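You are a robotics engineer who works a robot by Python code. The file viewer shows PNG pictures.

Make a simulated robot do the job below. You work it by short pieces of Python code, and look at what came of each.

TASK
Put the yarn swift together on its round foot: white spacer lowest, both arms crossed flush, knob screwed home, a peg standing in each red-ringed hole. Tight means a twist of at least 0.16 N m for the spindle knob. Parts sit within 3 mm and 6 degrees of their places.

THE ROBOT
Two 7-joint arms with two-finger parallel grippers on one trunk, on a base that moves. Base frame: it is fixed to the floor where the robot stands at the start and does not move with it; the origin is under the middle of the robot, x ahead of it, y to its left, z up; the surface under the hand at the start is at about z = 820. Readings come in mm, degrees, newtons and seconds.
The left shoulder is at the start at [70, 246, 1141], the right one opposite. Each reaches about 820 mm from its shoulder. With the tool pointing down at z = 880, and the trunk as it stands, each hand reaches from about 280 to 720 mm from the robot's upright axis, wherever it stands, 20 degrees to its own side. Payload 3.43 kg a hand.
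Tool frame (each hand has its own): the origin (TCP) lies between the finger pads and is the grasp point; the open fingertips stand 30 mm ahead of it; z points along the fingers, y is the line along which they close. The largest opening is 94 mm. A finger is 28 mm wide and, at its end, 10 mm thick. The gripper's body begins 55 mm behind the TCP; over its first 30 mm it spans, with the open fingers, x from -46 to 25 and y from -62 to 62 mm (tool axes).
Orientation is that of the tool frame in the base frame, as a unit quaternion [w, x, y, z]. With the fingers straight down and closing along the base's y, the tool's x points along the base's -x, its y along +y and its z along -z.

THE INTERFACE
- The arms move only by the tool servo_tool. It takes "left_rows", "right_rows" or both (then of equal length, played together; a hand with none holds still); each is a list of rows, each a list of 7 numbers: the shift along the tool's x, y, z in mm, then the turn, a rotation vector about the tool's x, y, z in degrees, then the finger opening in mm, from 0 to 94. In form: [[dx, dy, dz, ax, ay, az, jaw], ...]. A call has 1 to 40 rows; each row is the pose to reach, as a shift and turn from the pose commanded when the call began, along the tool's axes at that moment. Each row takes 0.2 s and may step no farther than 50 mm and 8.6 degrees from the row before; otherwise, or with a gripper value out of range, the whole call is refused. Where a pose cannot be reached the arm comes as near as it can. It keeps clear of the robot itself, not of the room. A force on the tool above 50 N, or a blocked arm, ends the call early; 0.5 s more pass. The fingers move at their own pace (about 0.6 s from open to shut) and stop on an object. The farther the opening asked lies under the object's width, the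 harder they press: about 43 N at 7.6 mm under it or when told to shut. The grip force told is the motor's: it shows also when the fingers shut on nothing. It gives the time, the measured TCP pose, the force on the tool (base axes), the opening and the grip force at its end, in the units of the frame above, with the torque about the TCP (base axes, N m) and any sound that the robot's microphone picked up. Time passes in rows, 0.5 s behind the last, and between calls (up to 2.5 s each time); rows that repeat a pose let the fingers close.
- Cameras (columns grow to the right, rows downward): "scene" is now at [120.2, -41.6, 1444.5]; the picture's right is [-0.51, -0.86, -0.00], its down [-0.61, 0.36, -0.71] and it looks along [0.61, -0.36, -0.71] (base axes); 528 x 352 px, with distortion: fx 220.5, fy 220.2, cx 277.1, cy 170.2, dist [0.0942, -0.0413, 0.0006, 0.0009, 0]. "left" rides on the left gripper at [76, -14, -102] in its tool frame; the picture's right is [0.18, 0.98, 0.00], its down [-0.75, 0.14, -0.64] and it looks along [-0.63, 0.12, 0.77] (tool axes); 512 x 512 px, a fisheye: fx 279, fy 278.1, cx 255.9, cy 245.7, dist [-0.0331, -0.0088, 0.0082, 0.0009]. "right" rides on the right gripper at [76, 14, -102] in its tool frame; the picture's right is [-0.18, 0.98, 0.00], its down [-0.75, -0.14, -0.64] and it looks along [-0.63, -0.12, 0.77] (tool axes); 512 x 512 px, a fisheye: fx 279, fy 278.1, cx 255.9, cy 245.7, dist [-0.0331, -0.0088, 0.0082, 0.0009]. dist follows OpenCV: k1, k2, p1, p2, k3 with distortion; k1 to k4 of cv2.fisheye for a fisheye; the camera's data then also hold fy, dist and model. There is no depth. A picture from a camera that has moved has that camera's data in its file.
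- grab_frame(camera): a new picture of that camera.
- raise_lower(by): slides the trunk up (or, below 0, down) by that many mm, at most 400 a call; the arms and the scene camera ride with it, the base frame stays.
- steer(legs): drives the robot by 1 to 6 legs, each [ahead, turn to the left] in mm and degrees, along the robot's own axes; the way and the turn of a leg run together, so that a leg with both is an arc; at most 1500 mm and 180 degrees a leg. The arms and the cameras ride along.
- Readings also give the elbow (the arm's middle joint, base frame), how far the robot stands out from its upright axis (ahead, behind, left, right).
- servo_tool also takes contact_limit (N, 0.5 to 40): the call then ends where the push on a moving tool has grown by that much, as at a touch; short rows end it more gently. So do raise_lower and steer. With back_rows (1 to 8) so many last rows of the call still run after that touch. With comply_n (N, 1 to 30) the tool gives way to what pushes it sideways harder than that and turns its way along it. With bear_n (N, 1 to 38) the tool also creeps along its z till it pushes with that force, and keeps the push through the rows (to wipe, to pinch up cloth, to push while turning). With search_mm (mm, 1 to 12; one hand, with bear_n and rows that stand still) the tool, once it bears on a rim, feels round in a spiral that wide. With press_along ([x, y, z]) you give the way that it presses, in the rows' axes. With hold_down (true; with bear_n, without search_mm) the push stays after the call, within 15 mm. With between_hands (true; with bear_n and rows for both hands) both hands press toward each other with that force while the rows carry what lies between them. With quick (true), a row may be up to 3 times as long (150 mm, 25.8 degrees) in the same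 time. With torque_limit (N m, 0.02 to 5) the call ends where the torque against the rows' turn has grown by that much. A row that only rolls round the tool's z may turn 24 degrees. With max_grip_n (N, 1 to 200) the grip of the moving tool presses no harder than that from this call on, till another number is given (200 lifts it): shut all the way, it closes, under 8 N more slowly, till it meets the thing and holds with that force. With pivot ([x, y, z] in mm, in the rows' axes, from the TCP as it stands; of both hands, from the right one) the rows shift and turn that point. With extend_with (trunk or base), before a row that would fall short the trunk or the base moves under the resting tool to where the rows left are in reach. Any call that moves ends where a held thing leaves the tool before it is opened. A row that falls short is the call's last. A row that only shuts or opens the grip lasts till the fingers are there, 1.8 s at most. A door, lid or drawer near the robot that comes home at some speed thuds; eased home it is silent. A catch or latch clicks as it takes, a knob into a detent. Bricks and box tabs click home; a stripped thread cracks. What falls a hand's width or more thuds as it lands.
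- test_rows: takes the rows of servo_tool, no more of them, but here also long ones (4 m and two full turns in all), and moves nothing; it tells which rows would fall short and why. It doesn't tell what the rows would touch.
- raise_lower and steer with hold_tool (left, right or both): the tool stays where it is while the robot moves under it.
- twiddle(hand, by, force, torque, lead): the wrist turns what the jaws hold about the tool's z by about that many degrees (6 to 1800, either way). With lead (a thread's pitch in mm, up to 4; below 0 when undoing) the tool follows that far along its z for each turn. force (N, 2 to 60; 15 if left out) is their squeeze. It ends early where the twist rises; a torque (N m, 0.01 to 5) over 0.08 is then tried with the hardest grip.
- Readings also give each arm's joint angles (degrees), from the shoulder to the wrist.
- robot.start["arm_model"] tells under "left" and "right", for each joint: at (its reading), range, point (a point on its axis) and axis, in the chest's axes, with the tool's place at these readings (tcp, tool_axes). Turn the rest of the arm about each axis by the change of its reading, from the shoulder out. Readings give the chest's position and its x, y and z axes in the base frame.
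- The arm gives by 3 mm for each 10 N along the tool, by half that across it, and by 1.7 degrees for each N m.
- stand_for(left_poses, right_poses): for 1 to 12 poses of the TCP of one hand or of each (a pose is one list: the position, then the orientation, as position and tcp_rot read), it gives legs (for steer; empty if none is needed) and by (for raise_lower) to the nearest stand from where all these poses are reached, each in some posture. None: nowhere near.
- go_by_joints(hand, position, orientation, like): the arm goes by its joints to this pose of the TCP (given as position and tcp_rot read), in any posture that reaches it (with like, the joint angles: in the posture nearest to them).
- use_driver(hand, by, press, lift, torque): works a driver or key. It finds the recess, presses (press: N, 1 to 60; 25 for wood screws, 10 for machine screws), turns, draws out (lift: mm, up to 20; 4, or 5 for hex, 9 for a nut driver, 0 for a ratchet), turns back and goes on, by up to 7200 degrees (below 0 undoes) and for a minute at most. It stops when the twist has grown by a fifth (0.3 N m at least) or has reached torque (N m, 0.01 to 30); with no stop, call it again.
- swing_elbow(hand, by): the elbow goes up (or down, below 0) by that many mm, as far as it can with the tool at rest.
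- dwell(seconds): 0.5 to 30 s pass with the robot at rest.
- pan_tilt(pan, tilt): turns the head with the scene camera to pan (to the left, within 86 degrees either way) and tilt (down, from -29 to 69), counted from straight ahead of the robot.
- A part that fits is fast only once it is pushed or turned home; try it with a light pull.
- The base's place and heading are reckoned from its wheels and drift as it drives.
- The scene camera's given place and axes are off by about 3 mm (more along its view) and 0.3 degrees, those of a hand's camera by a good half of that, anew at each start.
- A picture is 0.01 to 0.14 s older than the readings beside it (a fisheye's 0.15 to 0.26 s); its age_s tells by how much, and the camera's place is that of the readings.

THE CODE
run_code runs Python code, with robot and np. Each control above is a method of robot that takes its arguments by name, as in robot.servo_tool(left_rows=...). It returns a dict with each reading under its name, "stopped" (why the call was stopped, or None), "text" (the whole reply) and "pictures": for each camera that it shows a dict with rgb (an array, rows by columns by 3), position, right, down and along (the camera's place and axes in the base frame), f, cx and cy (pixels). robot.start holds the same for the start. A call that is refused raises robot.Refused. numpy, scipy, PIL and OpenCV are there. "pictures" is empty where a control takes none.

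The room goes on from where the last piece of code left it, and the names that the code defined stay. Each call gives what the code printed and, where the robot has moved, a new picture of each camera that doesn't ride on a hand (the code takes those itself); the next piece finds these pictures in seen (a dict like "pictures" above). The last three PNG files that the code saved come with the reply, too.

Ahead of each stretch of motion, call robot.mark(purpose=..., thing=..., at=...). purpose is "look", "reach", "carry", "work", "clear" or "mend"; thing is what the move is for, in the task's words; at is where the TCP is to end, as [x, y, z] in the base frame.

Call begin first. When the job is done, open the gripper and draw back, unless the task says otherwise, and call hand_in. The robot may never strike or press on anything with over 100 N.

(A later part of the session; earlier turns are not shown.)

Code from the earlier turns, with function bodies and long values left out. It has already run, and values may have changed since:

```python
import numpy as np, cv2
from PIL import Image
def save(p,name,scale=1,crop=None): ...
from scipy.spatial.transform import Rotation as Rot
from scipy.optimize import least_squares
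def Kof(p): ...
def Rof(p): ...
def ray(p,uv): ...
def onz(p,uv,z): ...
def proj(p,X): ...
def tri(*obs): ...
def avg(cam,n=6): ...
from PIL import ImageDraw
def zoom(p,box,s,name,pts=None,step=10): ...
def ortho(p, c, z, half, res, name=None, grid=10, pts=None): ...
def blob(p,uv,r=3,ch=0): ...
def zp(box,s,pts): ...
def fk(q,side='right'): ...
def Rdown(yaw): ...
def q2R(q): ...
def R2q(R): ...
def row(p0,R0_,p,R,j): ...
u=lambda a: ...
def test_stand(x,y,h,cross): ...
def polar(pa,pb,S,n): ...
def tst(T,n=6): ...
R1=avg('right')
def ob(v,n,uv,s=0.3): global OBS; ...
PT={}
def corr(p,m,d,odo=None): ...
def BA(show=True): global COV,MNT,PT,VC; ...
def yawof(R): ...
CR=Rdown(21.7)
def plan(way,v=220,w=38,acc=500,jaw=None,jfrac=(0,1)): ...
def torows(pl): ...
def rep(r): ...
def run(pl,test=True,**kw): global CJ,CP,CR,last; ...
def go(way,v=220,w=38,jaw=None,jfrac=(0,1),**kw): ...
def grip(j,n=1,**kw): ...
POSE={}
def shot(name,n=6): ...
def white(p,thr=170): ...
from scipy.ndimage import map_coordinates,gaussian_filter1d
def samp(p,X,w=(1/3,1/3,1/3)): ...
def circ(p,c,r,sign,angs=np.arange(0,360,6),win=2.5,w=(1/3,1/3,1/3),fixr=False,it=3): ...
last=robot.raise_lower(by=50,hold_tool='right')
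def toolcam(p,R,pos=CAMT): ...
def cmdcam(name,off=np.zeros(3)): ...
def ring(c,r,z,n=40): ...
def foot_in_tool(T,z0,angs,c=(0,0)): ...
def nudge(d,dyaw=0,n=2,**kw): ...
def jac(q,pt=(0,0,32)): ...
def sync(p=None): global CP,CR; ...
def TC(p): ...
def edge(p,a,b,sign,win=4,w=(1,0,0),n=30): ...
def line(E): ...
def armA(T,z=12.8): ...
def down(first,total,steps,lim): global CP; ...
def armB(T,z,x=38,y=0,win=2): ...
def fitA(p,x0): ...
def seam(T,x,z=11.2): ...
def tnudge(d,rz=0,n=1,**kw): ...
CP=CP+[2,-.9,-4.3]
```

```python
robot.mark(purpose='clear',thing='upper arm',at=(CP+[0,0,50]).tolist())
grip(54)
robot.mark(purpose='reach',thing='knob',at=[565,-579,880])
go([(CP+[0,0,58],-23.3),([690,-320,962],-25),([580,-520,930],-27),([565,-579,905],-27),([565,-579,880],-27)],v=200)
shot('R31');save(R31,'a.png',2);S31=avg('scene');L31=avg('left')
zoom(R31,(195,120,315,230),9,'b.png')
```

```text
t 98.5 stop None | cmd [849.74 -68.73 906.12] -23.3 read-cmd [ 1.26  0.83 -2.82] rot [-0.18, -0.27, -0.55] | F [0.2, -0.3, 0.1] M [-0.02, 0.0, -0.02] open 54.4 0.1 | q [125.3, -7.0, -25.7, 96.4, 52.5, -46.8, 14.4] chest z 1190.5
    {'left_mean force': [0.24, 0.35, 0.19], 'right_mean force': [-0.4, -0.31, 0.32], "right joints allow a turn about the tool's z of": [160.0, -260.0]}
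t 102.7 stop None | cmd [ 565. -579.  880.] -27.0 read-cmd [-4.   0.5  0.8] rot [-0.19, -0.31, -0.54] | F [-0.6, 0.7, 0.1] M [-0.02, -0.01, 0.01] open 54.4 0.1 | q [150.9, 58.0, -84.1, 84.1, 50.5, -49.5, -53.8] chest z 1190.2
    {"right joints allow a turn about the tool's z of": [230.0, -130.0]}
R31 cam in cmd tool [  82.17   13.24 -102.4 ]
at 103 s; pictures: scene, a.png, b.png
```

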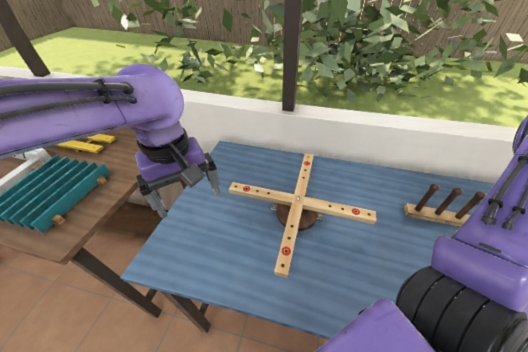

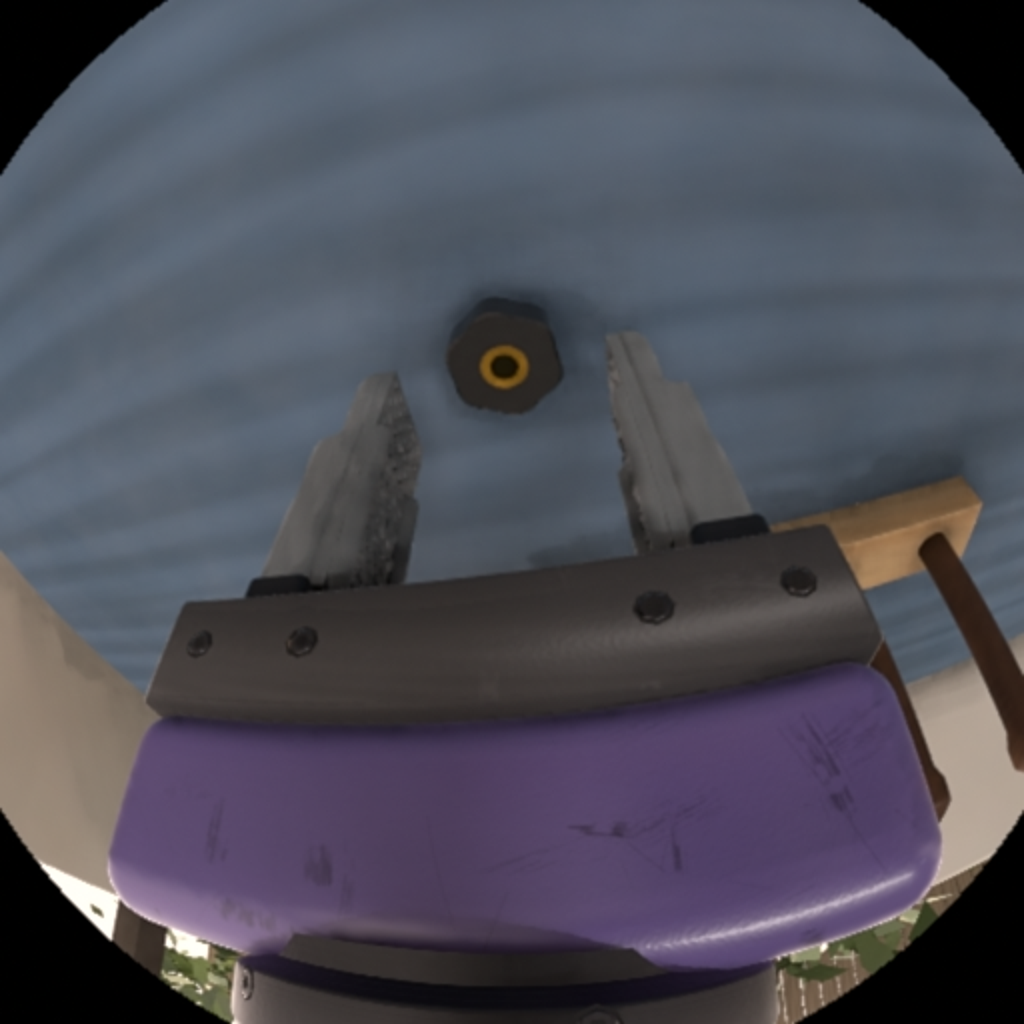

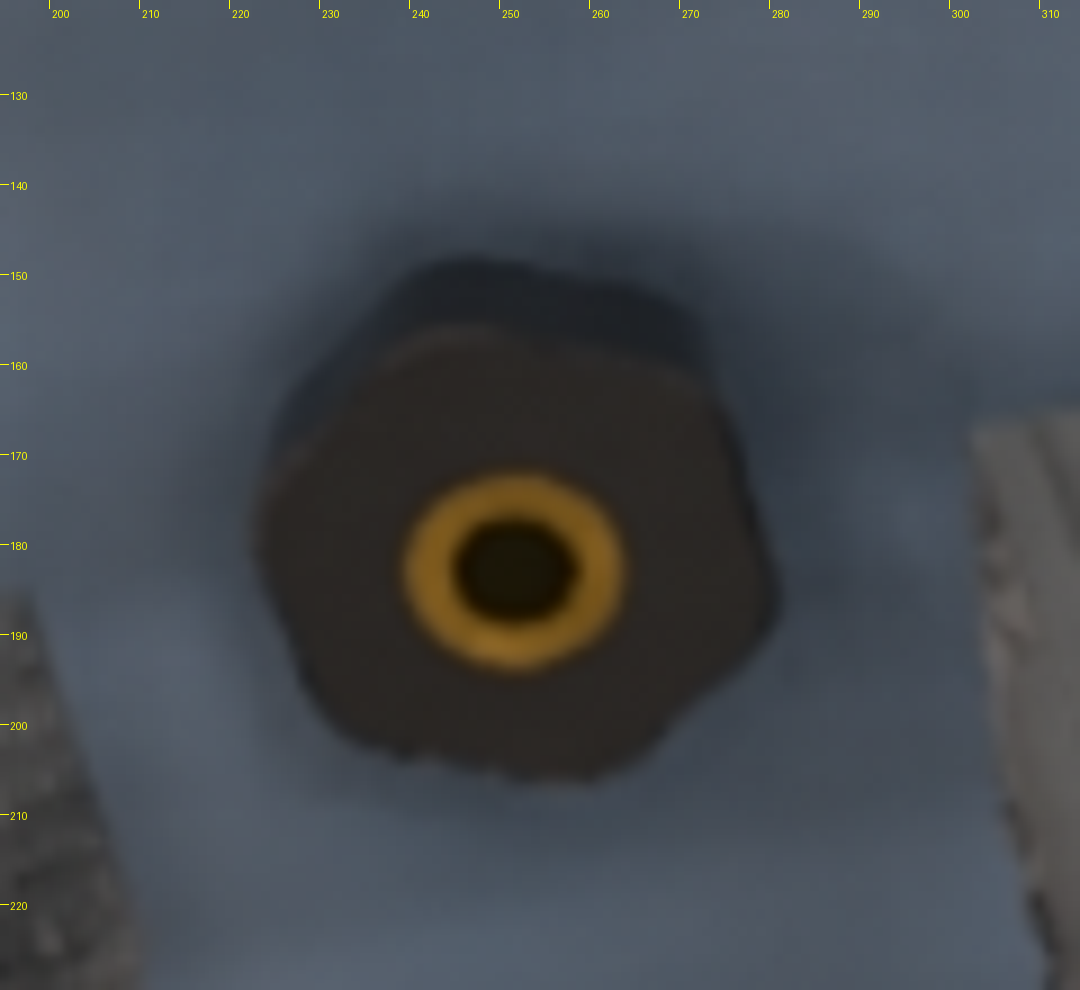

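```python
ims=[(R1,94.1),(R3,63.7),(R31,54.4),(R6,42.4)]
tiles=[]
for p,o in ims:
    T=TC(p);rowt=[]
    for s in (-1,1):
        t=np.arange(-22,22,.125);yy=np.arange(-8,14,.125)
        X=np.array([[[-a,s*(o/2+b),30] for b in yy[::s]] for a in t])
        rowt.append(np.stack([samp(T,X,w) for w in np.eye(3)],-1))
    tiles.append(np.concatenate(rowt,1))
I=Image.fromarray(np.clip(np.concatenate(tiles,1)*1.7,0,255).astype(np.uint8));d=ImageDraw.Draw(I)
for xx in (14,-14):
    Y=(22-xx)*8
    for X in range(0,I.width,12): d.point([X,Y],fill='yellow')
for k in range(4):
    for X in (k*352+111,k*352+176+64):
        for Y in range(0,352,12): d.point([X,Y],fill='yellow')
I.save('a.png')
# depth of the finger's front face from its own texture, compared between two openings
def face(p,o,x,s):
    X=np.array([[[x,s*(o/2+b),z] for b in np.arange(2,9,.25)] for z in np.arange(-35,22,.5)]);g=samp(TC(p),X);return g-cv2.GaussianBlur(g,(0,0),6)
for s in (-1,1):
    for (p,o),(q,o2) in ((ims[0],ims[2]),(ims[0],ims[3])):
        print(s,[(x,round(np.corrcoef(face(p,o,x,s).ravel(),face(q,o2,x,s).ravel())[0,1],2).item()) for x in range(11,20)])
T=TC(R31)
for z in (46,48,50): print(circ(T,onz(T,(251.8,182.8),z),7,-1,win=1.2,w=(1,0,0)))
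ortho(T,(0,0),48,25,.07,'b.png',grid=5)
```

```text
-1 [(11, 0.13), (12, 0.18), (13, 0.35), (14, 0.4), (15, 0.44), (16, 0.38), (17, 0.12), (18, 0.17), (19, 0.09)]
-1 [(11, 0.04), (12, 0.07), (13, 0.32), (14, 0.41), (15, 0.47), (16, 0.39), (17, 0.07), (18, -0.01), (19, -0.11)]
1 [(11, -0.07), (12, -0.01), (13, 0.13), (14, 0.29), (15, 0.45), (16, 0.52), (17, 0.43), (18, 0.1), (19, -0.02)]
1 [(11, -0.08), (12, -0.03), (13, 0.12), (14, 0.33), (15, 0.47), (16, 0.47), (17, 0.3), (18, 0.04), (19, 0.01)]
(array([ 2.22, -1.13, 46.  ]), np.float64(7.08), 0.07)
(array([ 1.22, -1.35, 48.  ]), np.float64(7.17), 0.07)
(array([ 0.22, -1.57, 50.  ]), np.float64(7.27), 0.07)
at 103 s; pictures: a.png, b.png
```

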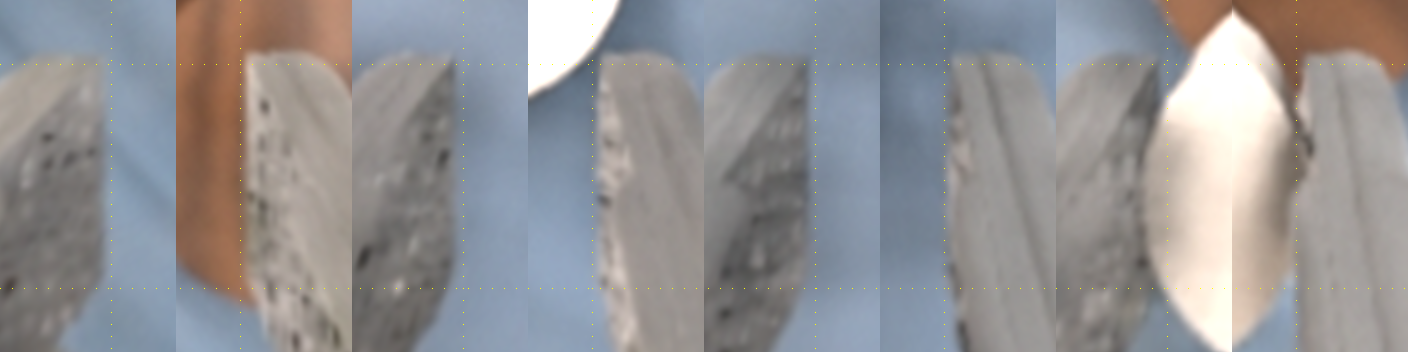

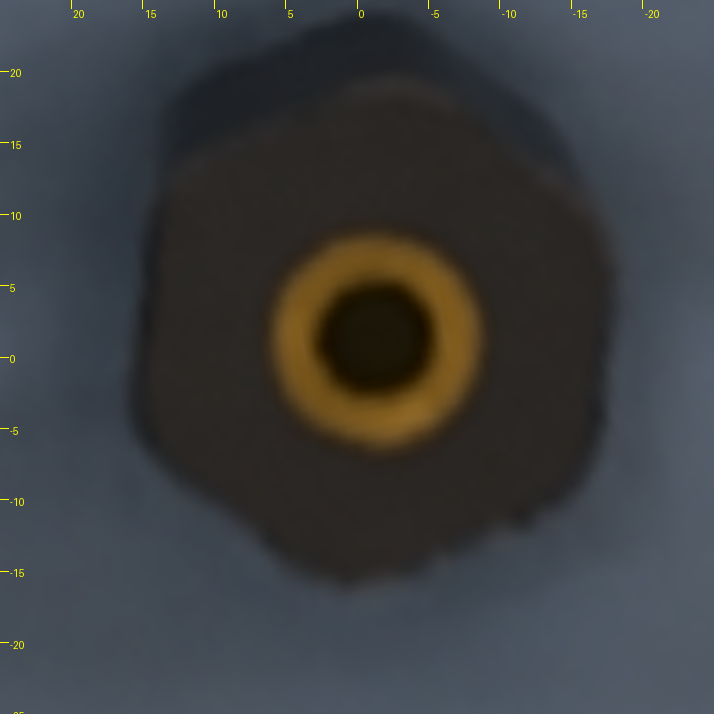

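```python
CR=Rot.from_rotvec(np.radians([-.19,-.3,-.5])).as_matrix()@CR   # the readings' steady offset
pK=CP+CR@np.array([.6,-1.2,27])
robot.mark(purpose='reach',thing='knob',at=pK.tolist())
go([(pK,-22)],v=60)
def knob(p,z0=20):
    T=TC(p);im=p['rgb'].astype(int);m=((im[...,0]-im[...,2])>45)&(im[...,2]<im[...,0]*.42);m[:165]=0;m[245:]=0;m[:,:225]=0;m[:,285:]=0
    yy,xx=np.nonzero(m);c,r,e=circ(T,onz(T,(xx.mean(),yy.mean()),z0),7,-1,win=1.2,w=(1,0,0));print('knob ring',c,r,e);return c,r
shot('R32');knob(R32);zoom(R32,(180,140,330,270),7,'b.png')
```

```text
t 104.1 stop None | cmd [ 564.05 -579.88  853.  ] -22.0 read-cmd [-3.95  2.08 -1.3 ] rot [0.0, 0.0, 0.21] | F [0.3, 0.0, -0.4] M [0.01, -0.03, 0.0] open 54.4 0.0 | q [150.5, 62.3, -81.5, 81.5, 47.9, -46.5, -59.0] chest z 1190.2
    {"right joints allow a turn about the tool's z of": [240.0, -120.0]}
R32 cam in cmd tool [  82.08   14.27 -100.9 ]
knob ring [-2.77 -0.94 20.  ] 7.57 0.08
at 104 s; pictures: scene, b.png
```

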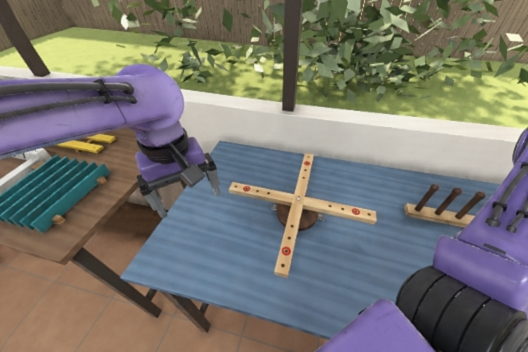

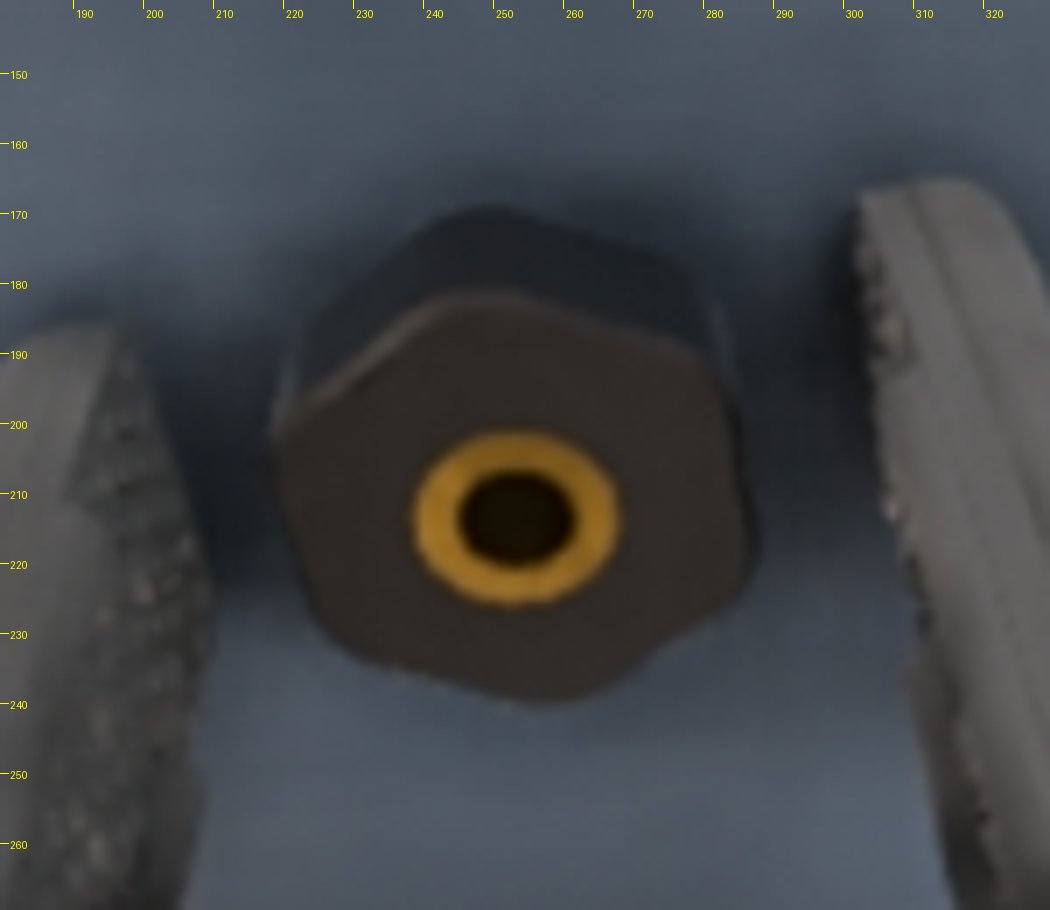

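```python
Ta,Tb=TC(R31),TC(R32)
def prof(T,c,z,r0):
    A=np.arange(100,261,4);D=np.array([u(a) for a in A]);t=np.linspace(-3,3,121)
    I=samp(T,np.array([c[0],c[1],z])+D[:,None]*(r0+t)[None,:,None],(0,0,1));G=gaussian_filter1d(I,2,axis=1,order=1);G=np.clip(G-.5*G.max(1)[:,None],0,None)
    rr=r0+(G*t).sum(1)/G.sum(1);M=np.c_[np.ones(len(A)),np.cos(np.radians(6*A)),np.sin(np.radians(6*A))];k=np.linalg.lstsq(M,rr,rcond=None)[0];return k[0],np.hypot(k[1],k[2]),np.degrees(np.arctan2(k[2],k[1]))/6
ca,ra=knob(R31,44);cb,rb=knob(R32,12)
print(prof(Ta,ca,44,16),prof(Tb,cb,12,16),circ(Ta,ca,4,1,win=1,w=(1,0,0)),circ(Tb,cb,4,1,win=1,w=(1,0,0)))
def hp(p):
    g=np.log(p['rgb'].astype(float).mean(2)+5);q=dict(TC(p));h=cv2.GaussianBlur(g,(0,0),1.2)-cv2.GaussianBlur(g,(0,0),7);q['rgb']=np.dstack([h]*3);return q
Ha,Hb=hp(R31),hp(R32)
G=np.array([[x,y,62] for x in np.arange(36,80,1.5) for y in np.arange(-70,100,4)]+[[x,y,62] for x in np.arange(-40,36,1.5) for y in np.r_[-130:-75:4,75:130:4]],float)
Ia=samp(Ha,G)
def f(x): return samp(Hb,Rot.from_rotvec(np.radians([0,0,x[3]])).apply(G)+x[:3])-Ia
for z in (-27,-33):
    s=least_squares(f,[0.1,1,z,5],loss='soft_l1',f_scale=.01);print(s.x,s.fun.std()/Ia.std())
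q=dict(R32);q['rgb']=np.clip(R32['rgb']*2.,0,255).astype(np.uint8);zoom(q,(195,150,315,255),9,'b.png');zoom(R1,(60,0,100,30),20,'a.png')
```

```text
knob ring [ 3.22 -0.92 44.  ] 6.98 0.07
knob ring [ 2.39  0.11 12.  ] 7.08 0.07
(np.float64(16.423397932564924), np.float64(0.8059752406212548), np.float64(-7.063296080261139)) (np.float64(16.441201133453973), np.float64(0.8858614628392446), np.float64(-1.2852064718467544)) (array([ 3.24, -0.9 , 44.  ]), np.float64(4.03), 0.08) (array([ 2.4 ,  0.15, 12.  ]), np.float64(4.14), 0.05)
[  0.38   1.23 -33.62   5.28] 0.370642941511904
[  0.38   1.23 -33.62   5.28] 0.3706429615837454
at 104 s; pictures: b.png, a.png
```

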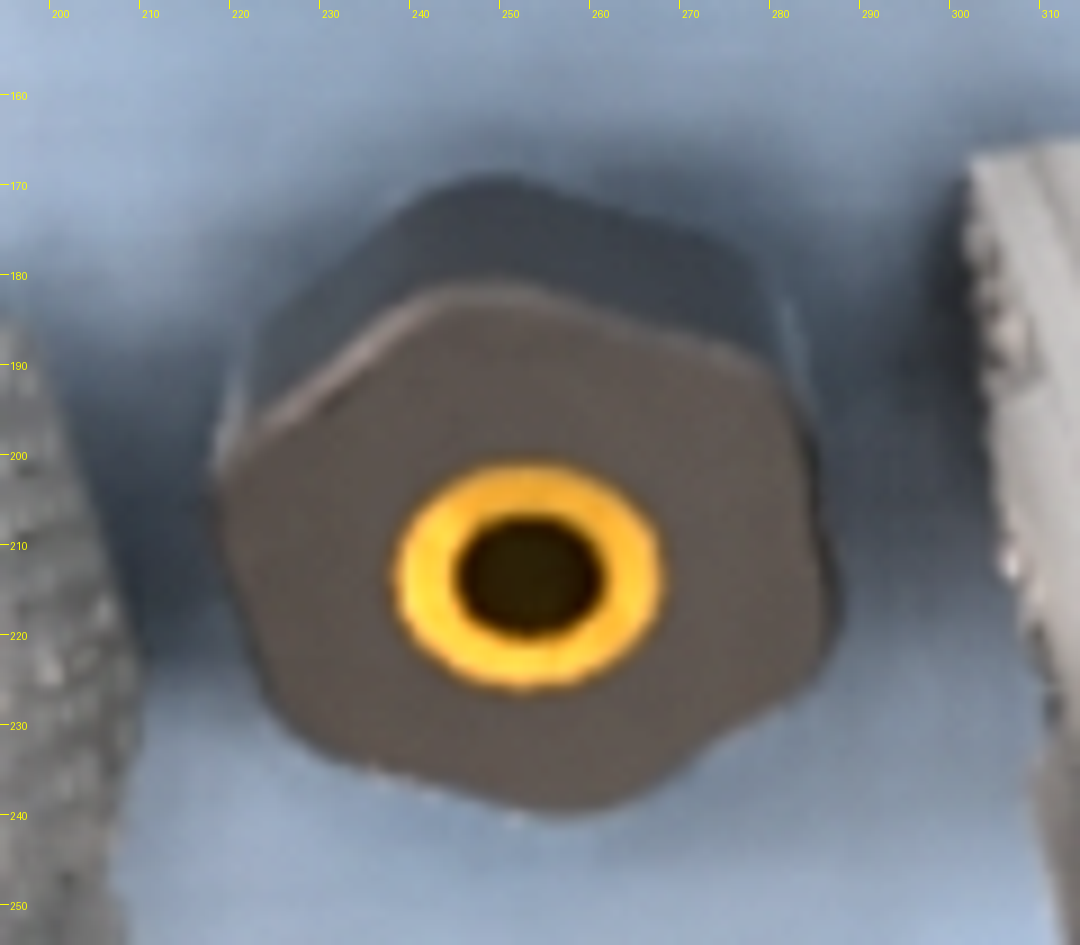

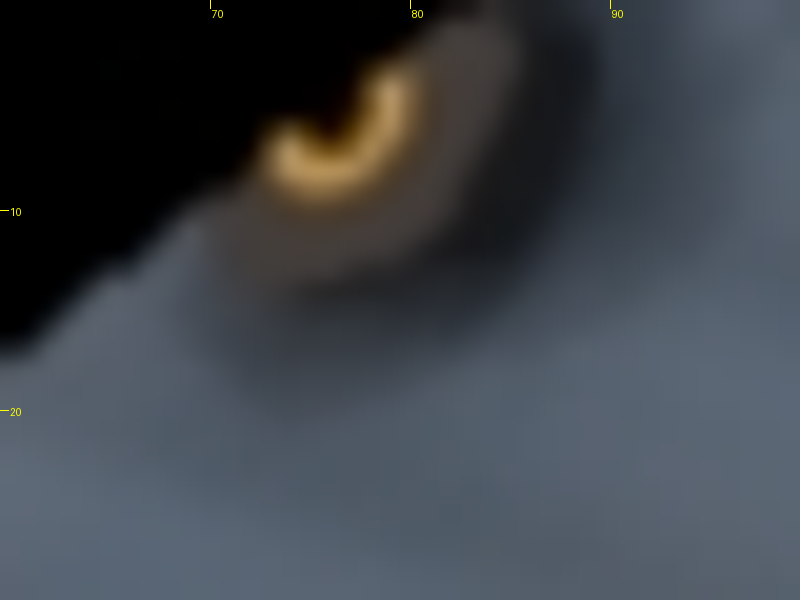

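```python
grip(0)
shot('R33');knob(R33,12)
robot.mark(purpose='carry',thing='knob',at=[816,-54,936])
YK=0
go([(CP+[0,0,45],-22),([590,-505,940],-20),([690,-320,970],-12),([815.5,-54,975],YK),([815.5,-54,950],YK)],v=200)
shot('R34');save(R34,'a.png',2);knob(R34,12);L34=avg('left');S34=avg('scene')
zoom(L34,(0,80,100,160),11,'b.png');zoom(R34,(160,90,350,260),6,'c.png')
```

```text
t 105.0 stop None | cmd [ 564.05 -579.88  853.  ] -22.0 read-cmd [-2.65  1.08 -1.2 ] rot [0.11, -0.02, 0.21] | F [-0.6, 1.1, -0.6] M [0.01, -0.03, 0.02] open 32.4 42.7 | q [150.5, 62.3, -81.5, 81.3, 47.8, -46.7, -58.8] chest z 1190.2
    {'left_mean force': [-0.26, 0.15, -0.05], 'right_mean force': [0.05, -0.05, -0.15], "right joints allow a turn about the tool's z of": [240.0, -120.0]}
R33 cam in cmd tool [  79.75   13.59 -100.9 ]
knob ring [ 1.72 -0.03 12.  ] 7.11 0.06
t 109.3 stop None | cmd [815.5 -54.  950. ] -0.0 read-cmd [-2.5  2.3 -2.3] rot [0.0, -0.23, -0.23] | F [0.3, 0.1, 0.3] M [-0.01, 0.02, 0.02] open 32.4 42.7 | q [136.9, -10.8, -22.3, 107.7, 49.3, -45.8, -6.6] chest z 1190.5
    {"right joints allow a turn about the tool's z of": [60.0, -250.0]}
R34 cam in cmd tool [  80.9   17.  -100.3]
knob ring [ 1.68 -0.03 12.  ] 7.1 0.07
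at 109 s; pictures: scene, a.png, b.png, c.png
```

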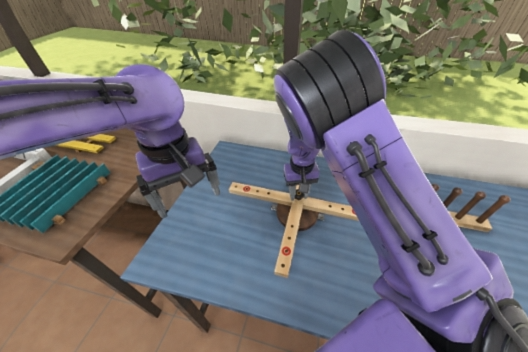

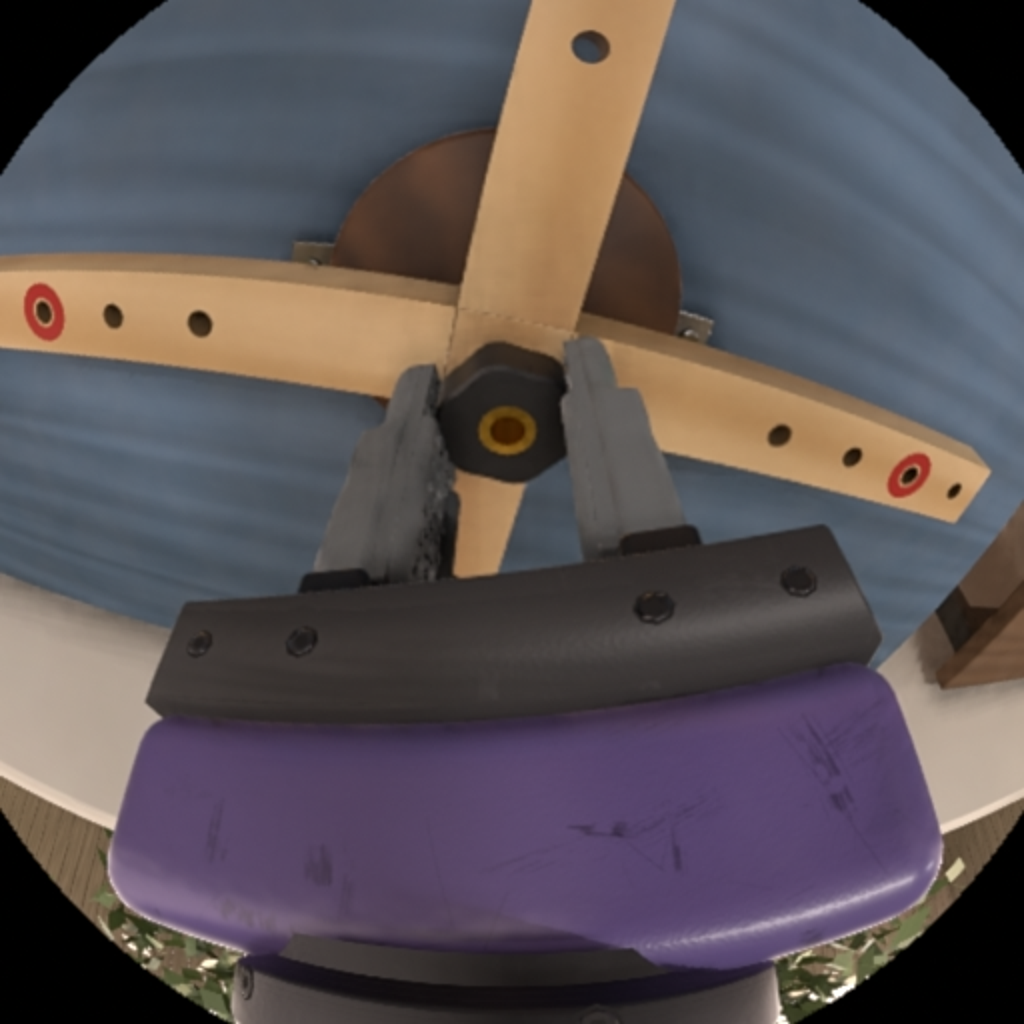

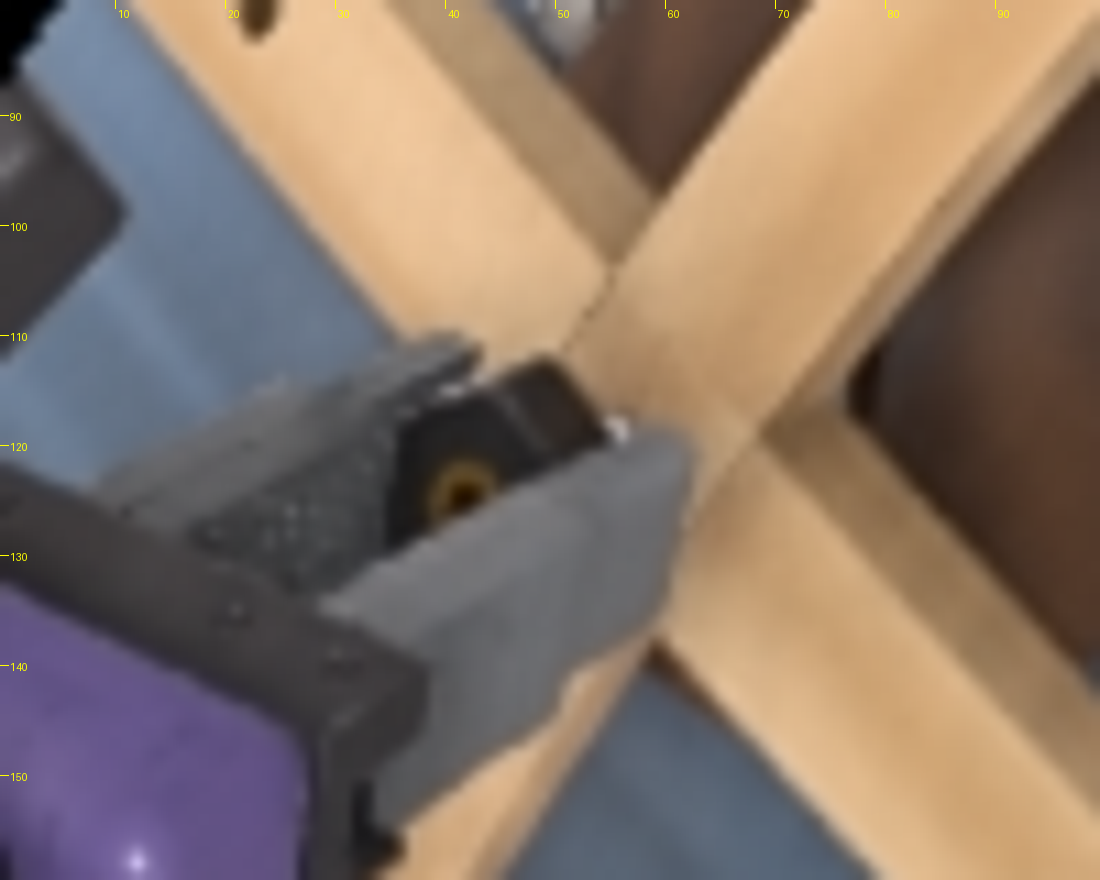

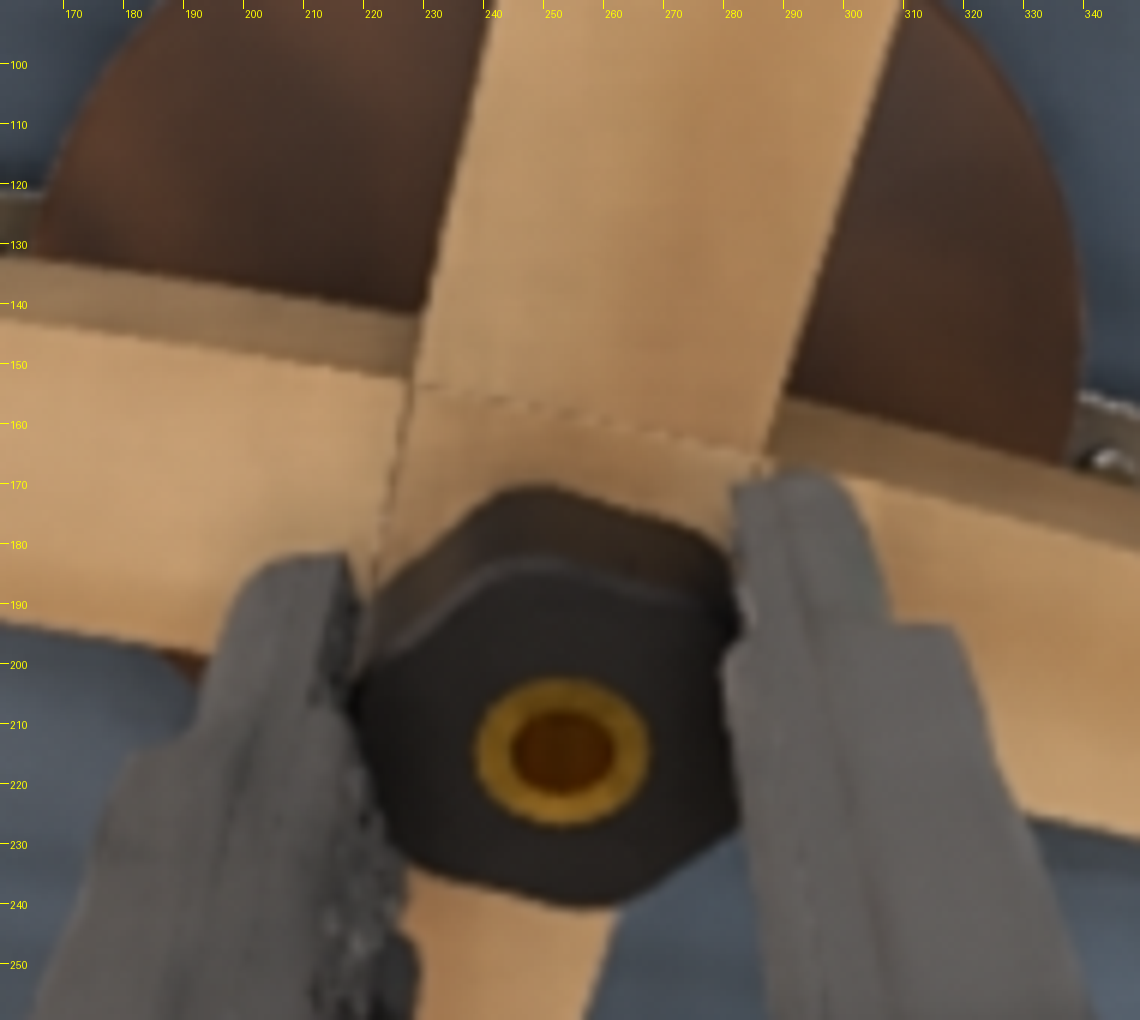

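```python
def crossR(x): return Rot.from_rotvec(np.radians([x[3],x[4],0])).as_matrix()@Rot.from_euler('z',x[5],degrees=True).as_matrix()
def fitX(p,x0,M,br=7):
    T=TC(p);M=np.array(M,float);x=np.array(x0,float)
    pts=lambda x:x[:3]+M@crossR(x).T
    for k in range(2):
        uv=np.array([proj(T,circ(T,onz(T,blob(p,proj(T,q),br),q[2]),4.8,1,win=1.5,w=(1,0,0))[0]) for q in pts(x)])
        s=least_squares(lambda x:np.r_[(proj(T,pts(x))-uv).ravel(),x[3:5]*.05],x,loss='soft_l1',f_scale=.3);x=s.x
    print('cross',x,'res',np.abs(s.fun).max().round(2),'tip',x[:3]+crossR(x)@[0,0,-14.7]);return x
T=TC(R34);m=onz(T,np.array([(200,324),(779,434)])/2,55);print(m);m=m.mean(0)
MK=[(0,-145,0),(0,-105,0),(0,105,0),(0,145,0),(105,0,0)]
xk=fitX(R34,[m[0],m[1],55,0,0,23.8],MK)
T=TC(R30);print('R30 tip',circ(T,onz(T,(234,161.5),-4.2),3,1,win=1.2),'vs lower arm 37.72,-0.06')
```

```text
[[ 37.66 -98.1   55.  ]
 [-43.89  93.02  55.  ]]
cross [-3.83 -2.63 56.24  0.39 -0.51 23.38] res 0.11 tip [-3.7  -2.53 41.55]
R30 tip (array([37.73, -0.57, -4.2 ]), np.float64(2.96), 0.11) vs lower arm 37.72,-0.06
at 109 s; pictures: none, as the robot has not moved
```

```python
pk=CP+CR@np.array([-4.8,-3.0,7.0])
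go([(pk,130)],v=60,w=42)
shot('R35');save(R35,'a.png',2);knob(R35,12)
```

```text
t 113.1 stop None | cmd [820.3 -57.  943. ] 130.0 read-cmd [-4.1  2.3 -2.4] rot [0.05, 0.1, -0.05] | F [0.0, 0.0, -0.7] M [0.0, 0.04, 0.03] open 32.4 42.5 | q [141.2, 12.6, -8.0, 106.1, 1.9, -39.5, -105.4] chest z 1192.3
    {"right joints allow a turn about the tool's z of": [210.0, -120.0]}
R35 cam in cmd tool [  72.8    15.14 -101.2 ]
knob ring [ 1.69 -0.01 12.  ] 7.12 0.06
at 113 s; pictures: scene, a.png
```

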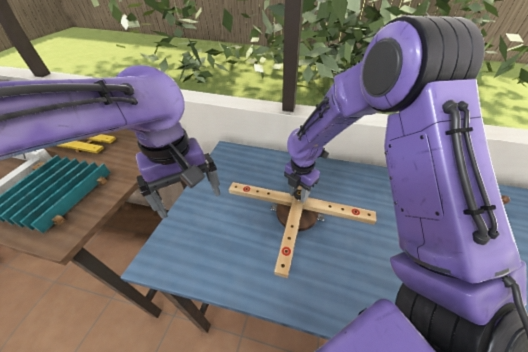

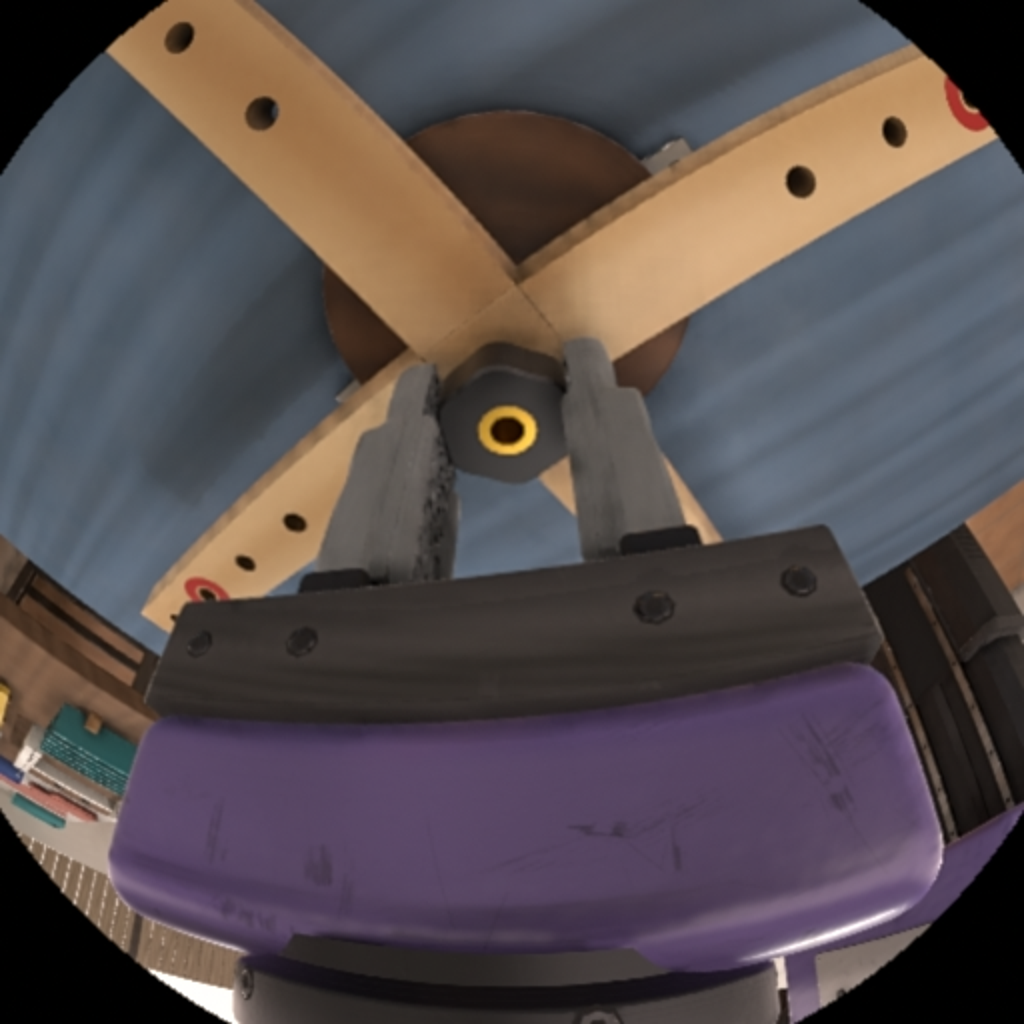

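```python
T=TC(R35);m=onz(T,np.array([(294,522),(800,181)])/2,49);print(m);m=m.mean(0)
MK=[(0,-145,0),(0,-105,0),(0,105,0),(0,145,0),(-105,0,0),(-145,0,0)]
xk=fitX(R35,[m[0],m[1],49,0,0,153.4],MK)
def tipof(x): return x[:3]+crossR(x)@[0,-.5,-14.7]
print(tipof(xk))
L35=avg('left');zoom(L35,(0,80,100,160),11,'b.png')
```

```text
[[-48.3  -95.14  49.  ]
 [ 50.44  93.66  49.  ]]
cross [  2.13  -0.57  46.77   0.07   0.19 152.38] res 0.1 tip [ 2.08 -0.55 32.07]
[ 2.31 -0.11 32.07]
at 113 s; pictures: b.png
```

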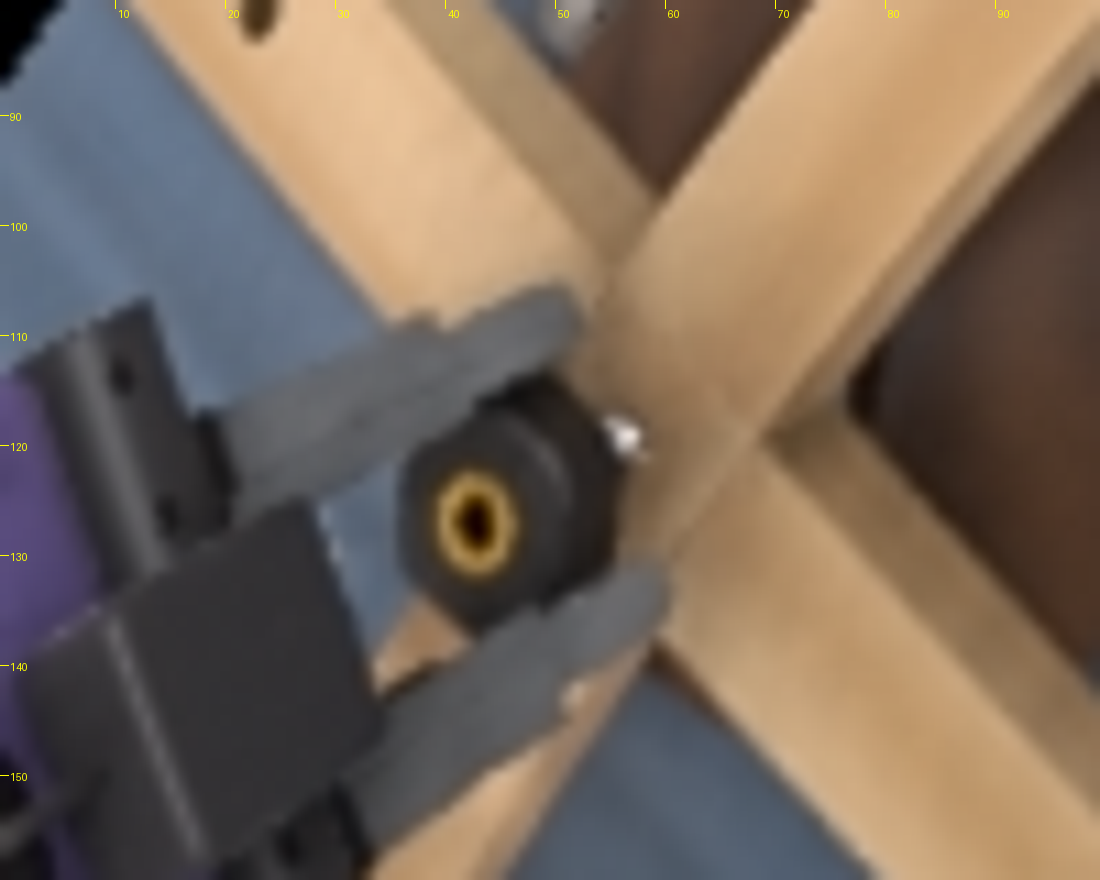

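```python
z0=CP[2]
r=down([.3,0,.7],14,[1.2,1.5],4)
shot('R36');knob(R36,12);xk=fitX(R36,xk-[0,0,z0-CP[2],0,0,0],MK);print(tipof(xk))
```

```text
t 115.4 stop stopped in row 9 (right hand): the force on the tool changed by as much as was asked; the commanded pose now lies on the row's line, as far along as the tool got | cmd [820.49 -57.23 929.  ] 130.0 read-cmd [-3.39  1.33  3.4 ] rot [0.05, 0.1, -0.05] | F [0.1, 0.7, 1.2] M [0.0, 0.0, 0.01] open 31.8 41.1 | q [139.8, 12.9, -7.9, 105.7, 1.4, -38.3, -105.6] chest z 1192.3
    {"right joints allow a turn about the tool's z of": [220.0, -120.0], 'stopped in row 9 (right hand)': "the force on the tool changed by as much as was asked; the commanded pose now lies on the row's line, as far along as the tool got"}
went down 8.200000000000045
R36 cam in cmd tool [  71.94   14.41 -101.2 ]
knob ring [ 1.83  0.   12.  ] 7.11 0.06
cross [  1.72  -0.5   37.57   0.05   0.17 153.49] res 0.1 tip [ 1.68 -0.48 22.87]
[ 1.9  -0.04 22.87]
at 115 s; pictures: scene
```

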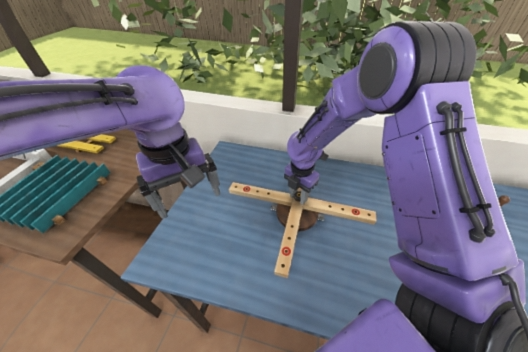

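```python
robot.mark(purpose='work',thing='knob',at=(CP-[0,0,8]).tolist())
ang=[8,22,40,60,80,100,120,140,158,172,180]
r=run([(CP,CR@Rot.from_euler('z',a,degrees=True).as_matrix(),0) for a in ang],bear_n=5,torque_limit=0.3)
shot('R37');sync(R37);knob(R37,12);save(R37,'a.png',2);print(yawof(CR))
def visible(p,x):
    T=TC(p);out=[]
    for m in [(0,-145,0),(0,-105,0),(0,105,0),(0,145,0),(-105,0,0),(-145,0,0),(105,0,0),(145,0,0)]:
        q=x[:3]+crossR(x)@m;uv=proj(T,q)
        if q[0]>-62 and 14<uv[0]<498 and 14<uv[1] and np.hypot(uv[0]-256,uv[1]-246)<285 and (q[0]>0 or abs(q[1])>85): out.append(m)
    return out
def crossnow(p,z):
    x=np.array([1.5,0,z,0,0,yawof(q2R(last['right_tcp_rot']))+23.4]);return fitX(p,x,visible(p,x),br=9)
xk=crossnow(R37,37)
```

```text
t 118.1 stop None | cmd [820.49 -57.23 934.8 ] -50.0 read-cmd [-1.99  0.03 -3.2 ] rot [0.17, -0.46, 0.2] | F [1.1, -1.3, 4.8] M [0.04, 0.01, 0.02] open 31.7 40.4 | q [132.0, -13.2, -25.5, 105.9, 57.3, -46.7, 37.5] chest z 1192.3
    {"right joints allow a turn about the tool's z of": [60.0, -300.0]}
R37 cam in cmd tool [  79.69   11.79 -100.2 ]
knob ring [ 1.52  0.02 12.  ] 7.09 0.07
-49.905640154962136
cross [  2.27   0.03  37.    -0.08  -0.39 -23.1 ] res 0.15 tip [ 2.37  0.01 22.3 ]
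at 118 s; pictures: scene, a.png
```

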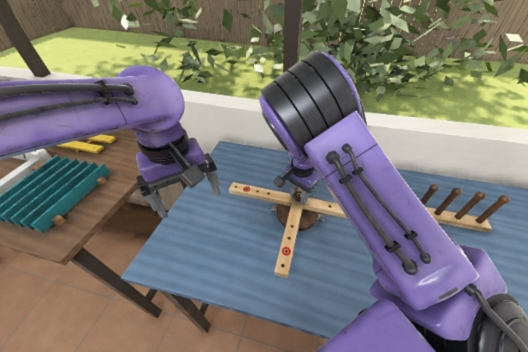

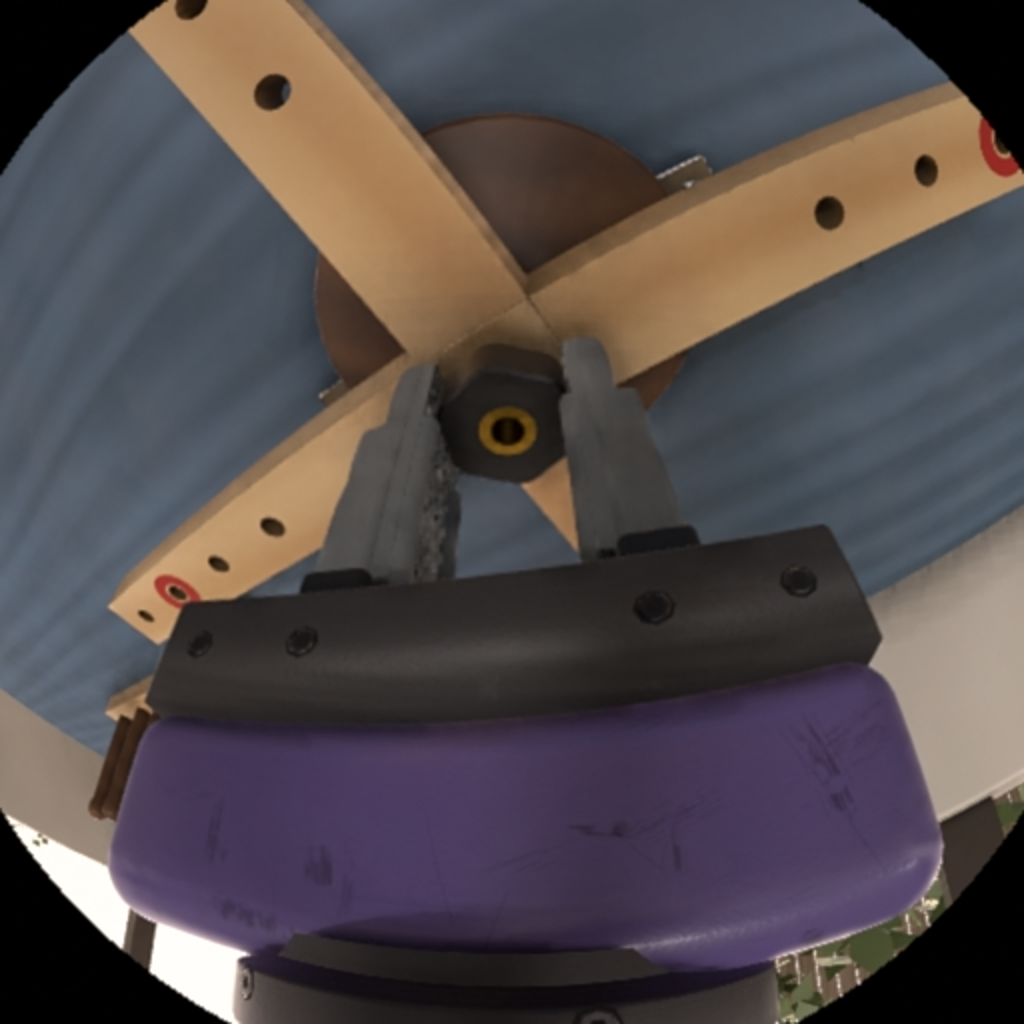

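```python
L37=avg('left');S37=avg('scene')
def crossyawL(p,g=-23.4):
    c=np.array([822.,-53.4,894]);best=None
    Rr=np.array([105,145.]);sc=[]
    A=np.arange(g-44,g+45,.1)
    for a in A:
        X=np.array([c+r_*u(a+90*k) for k in range(4) for r_ in Rr]);off=np.array([[8,0,0],[-8,0,0],[0,8,0],[0,-8,0]])
        uv=proj(p,X);g_=p['rgb'][...,0].astype(float)
        f=lambda X:map_coordinates(g_,proj(p,X).T[::-1],order=1,mode='nearest')
        sc.append(np.clip(np.min([f(X+o) for o in off],0)-f(X),0,None).sum())
    sc=np.array(sc);w=np.clip(sc-.5*sc.max(),0,None);return round((A*w).sum()/w.sum(),2)
print([crossyawL(p) for p in (L31,L34,L35,L37)])
zoom(L37,(0,0,250,250),4,'b.png');zoom(R37,(190,140,320,260),8,'a.png')
```

```text
[np.float64(-23.3), np.float64(-22.95), np.float64(-23.08), np.float64(-23.04)]
at 118 s; pictures: b.png, a.png
```

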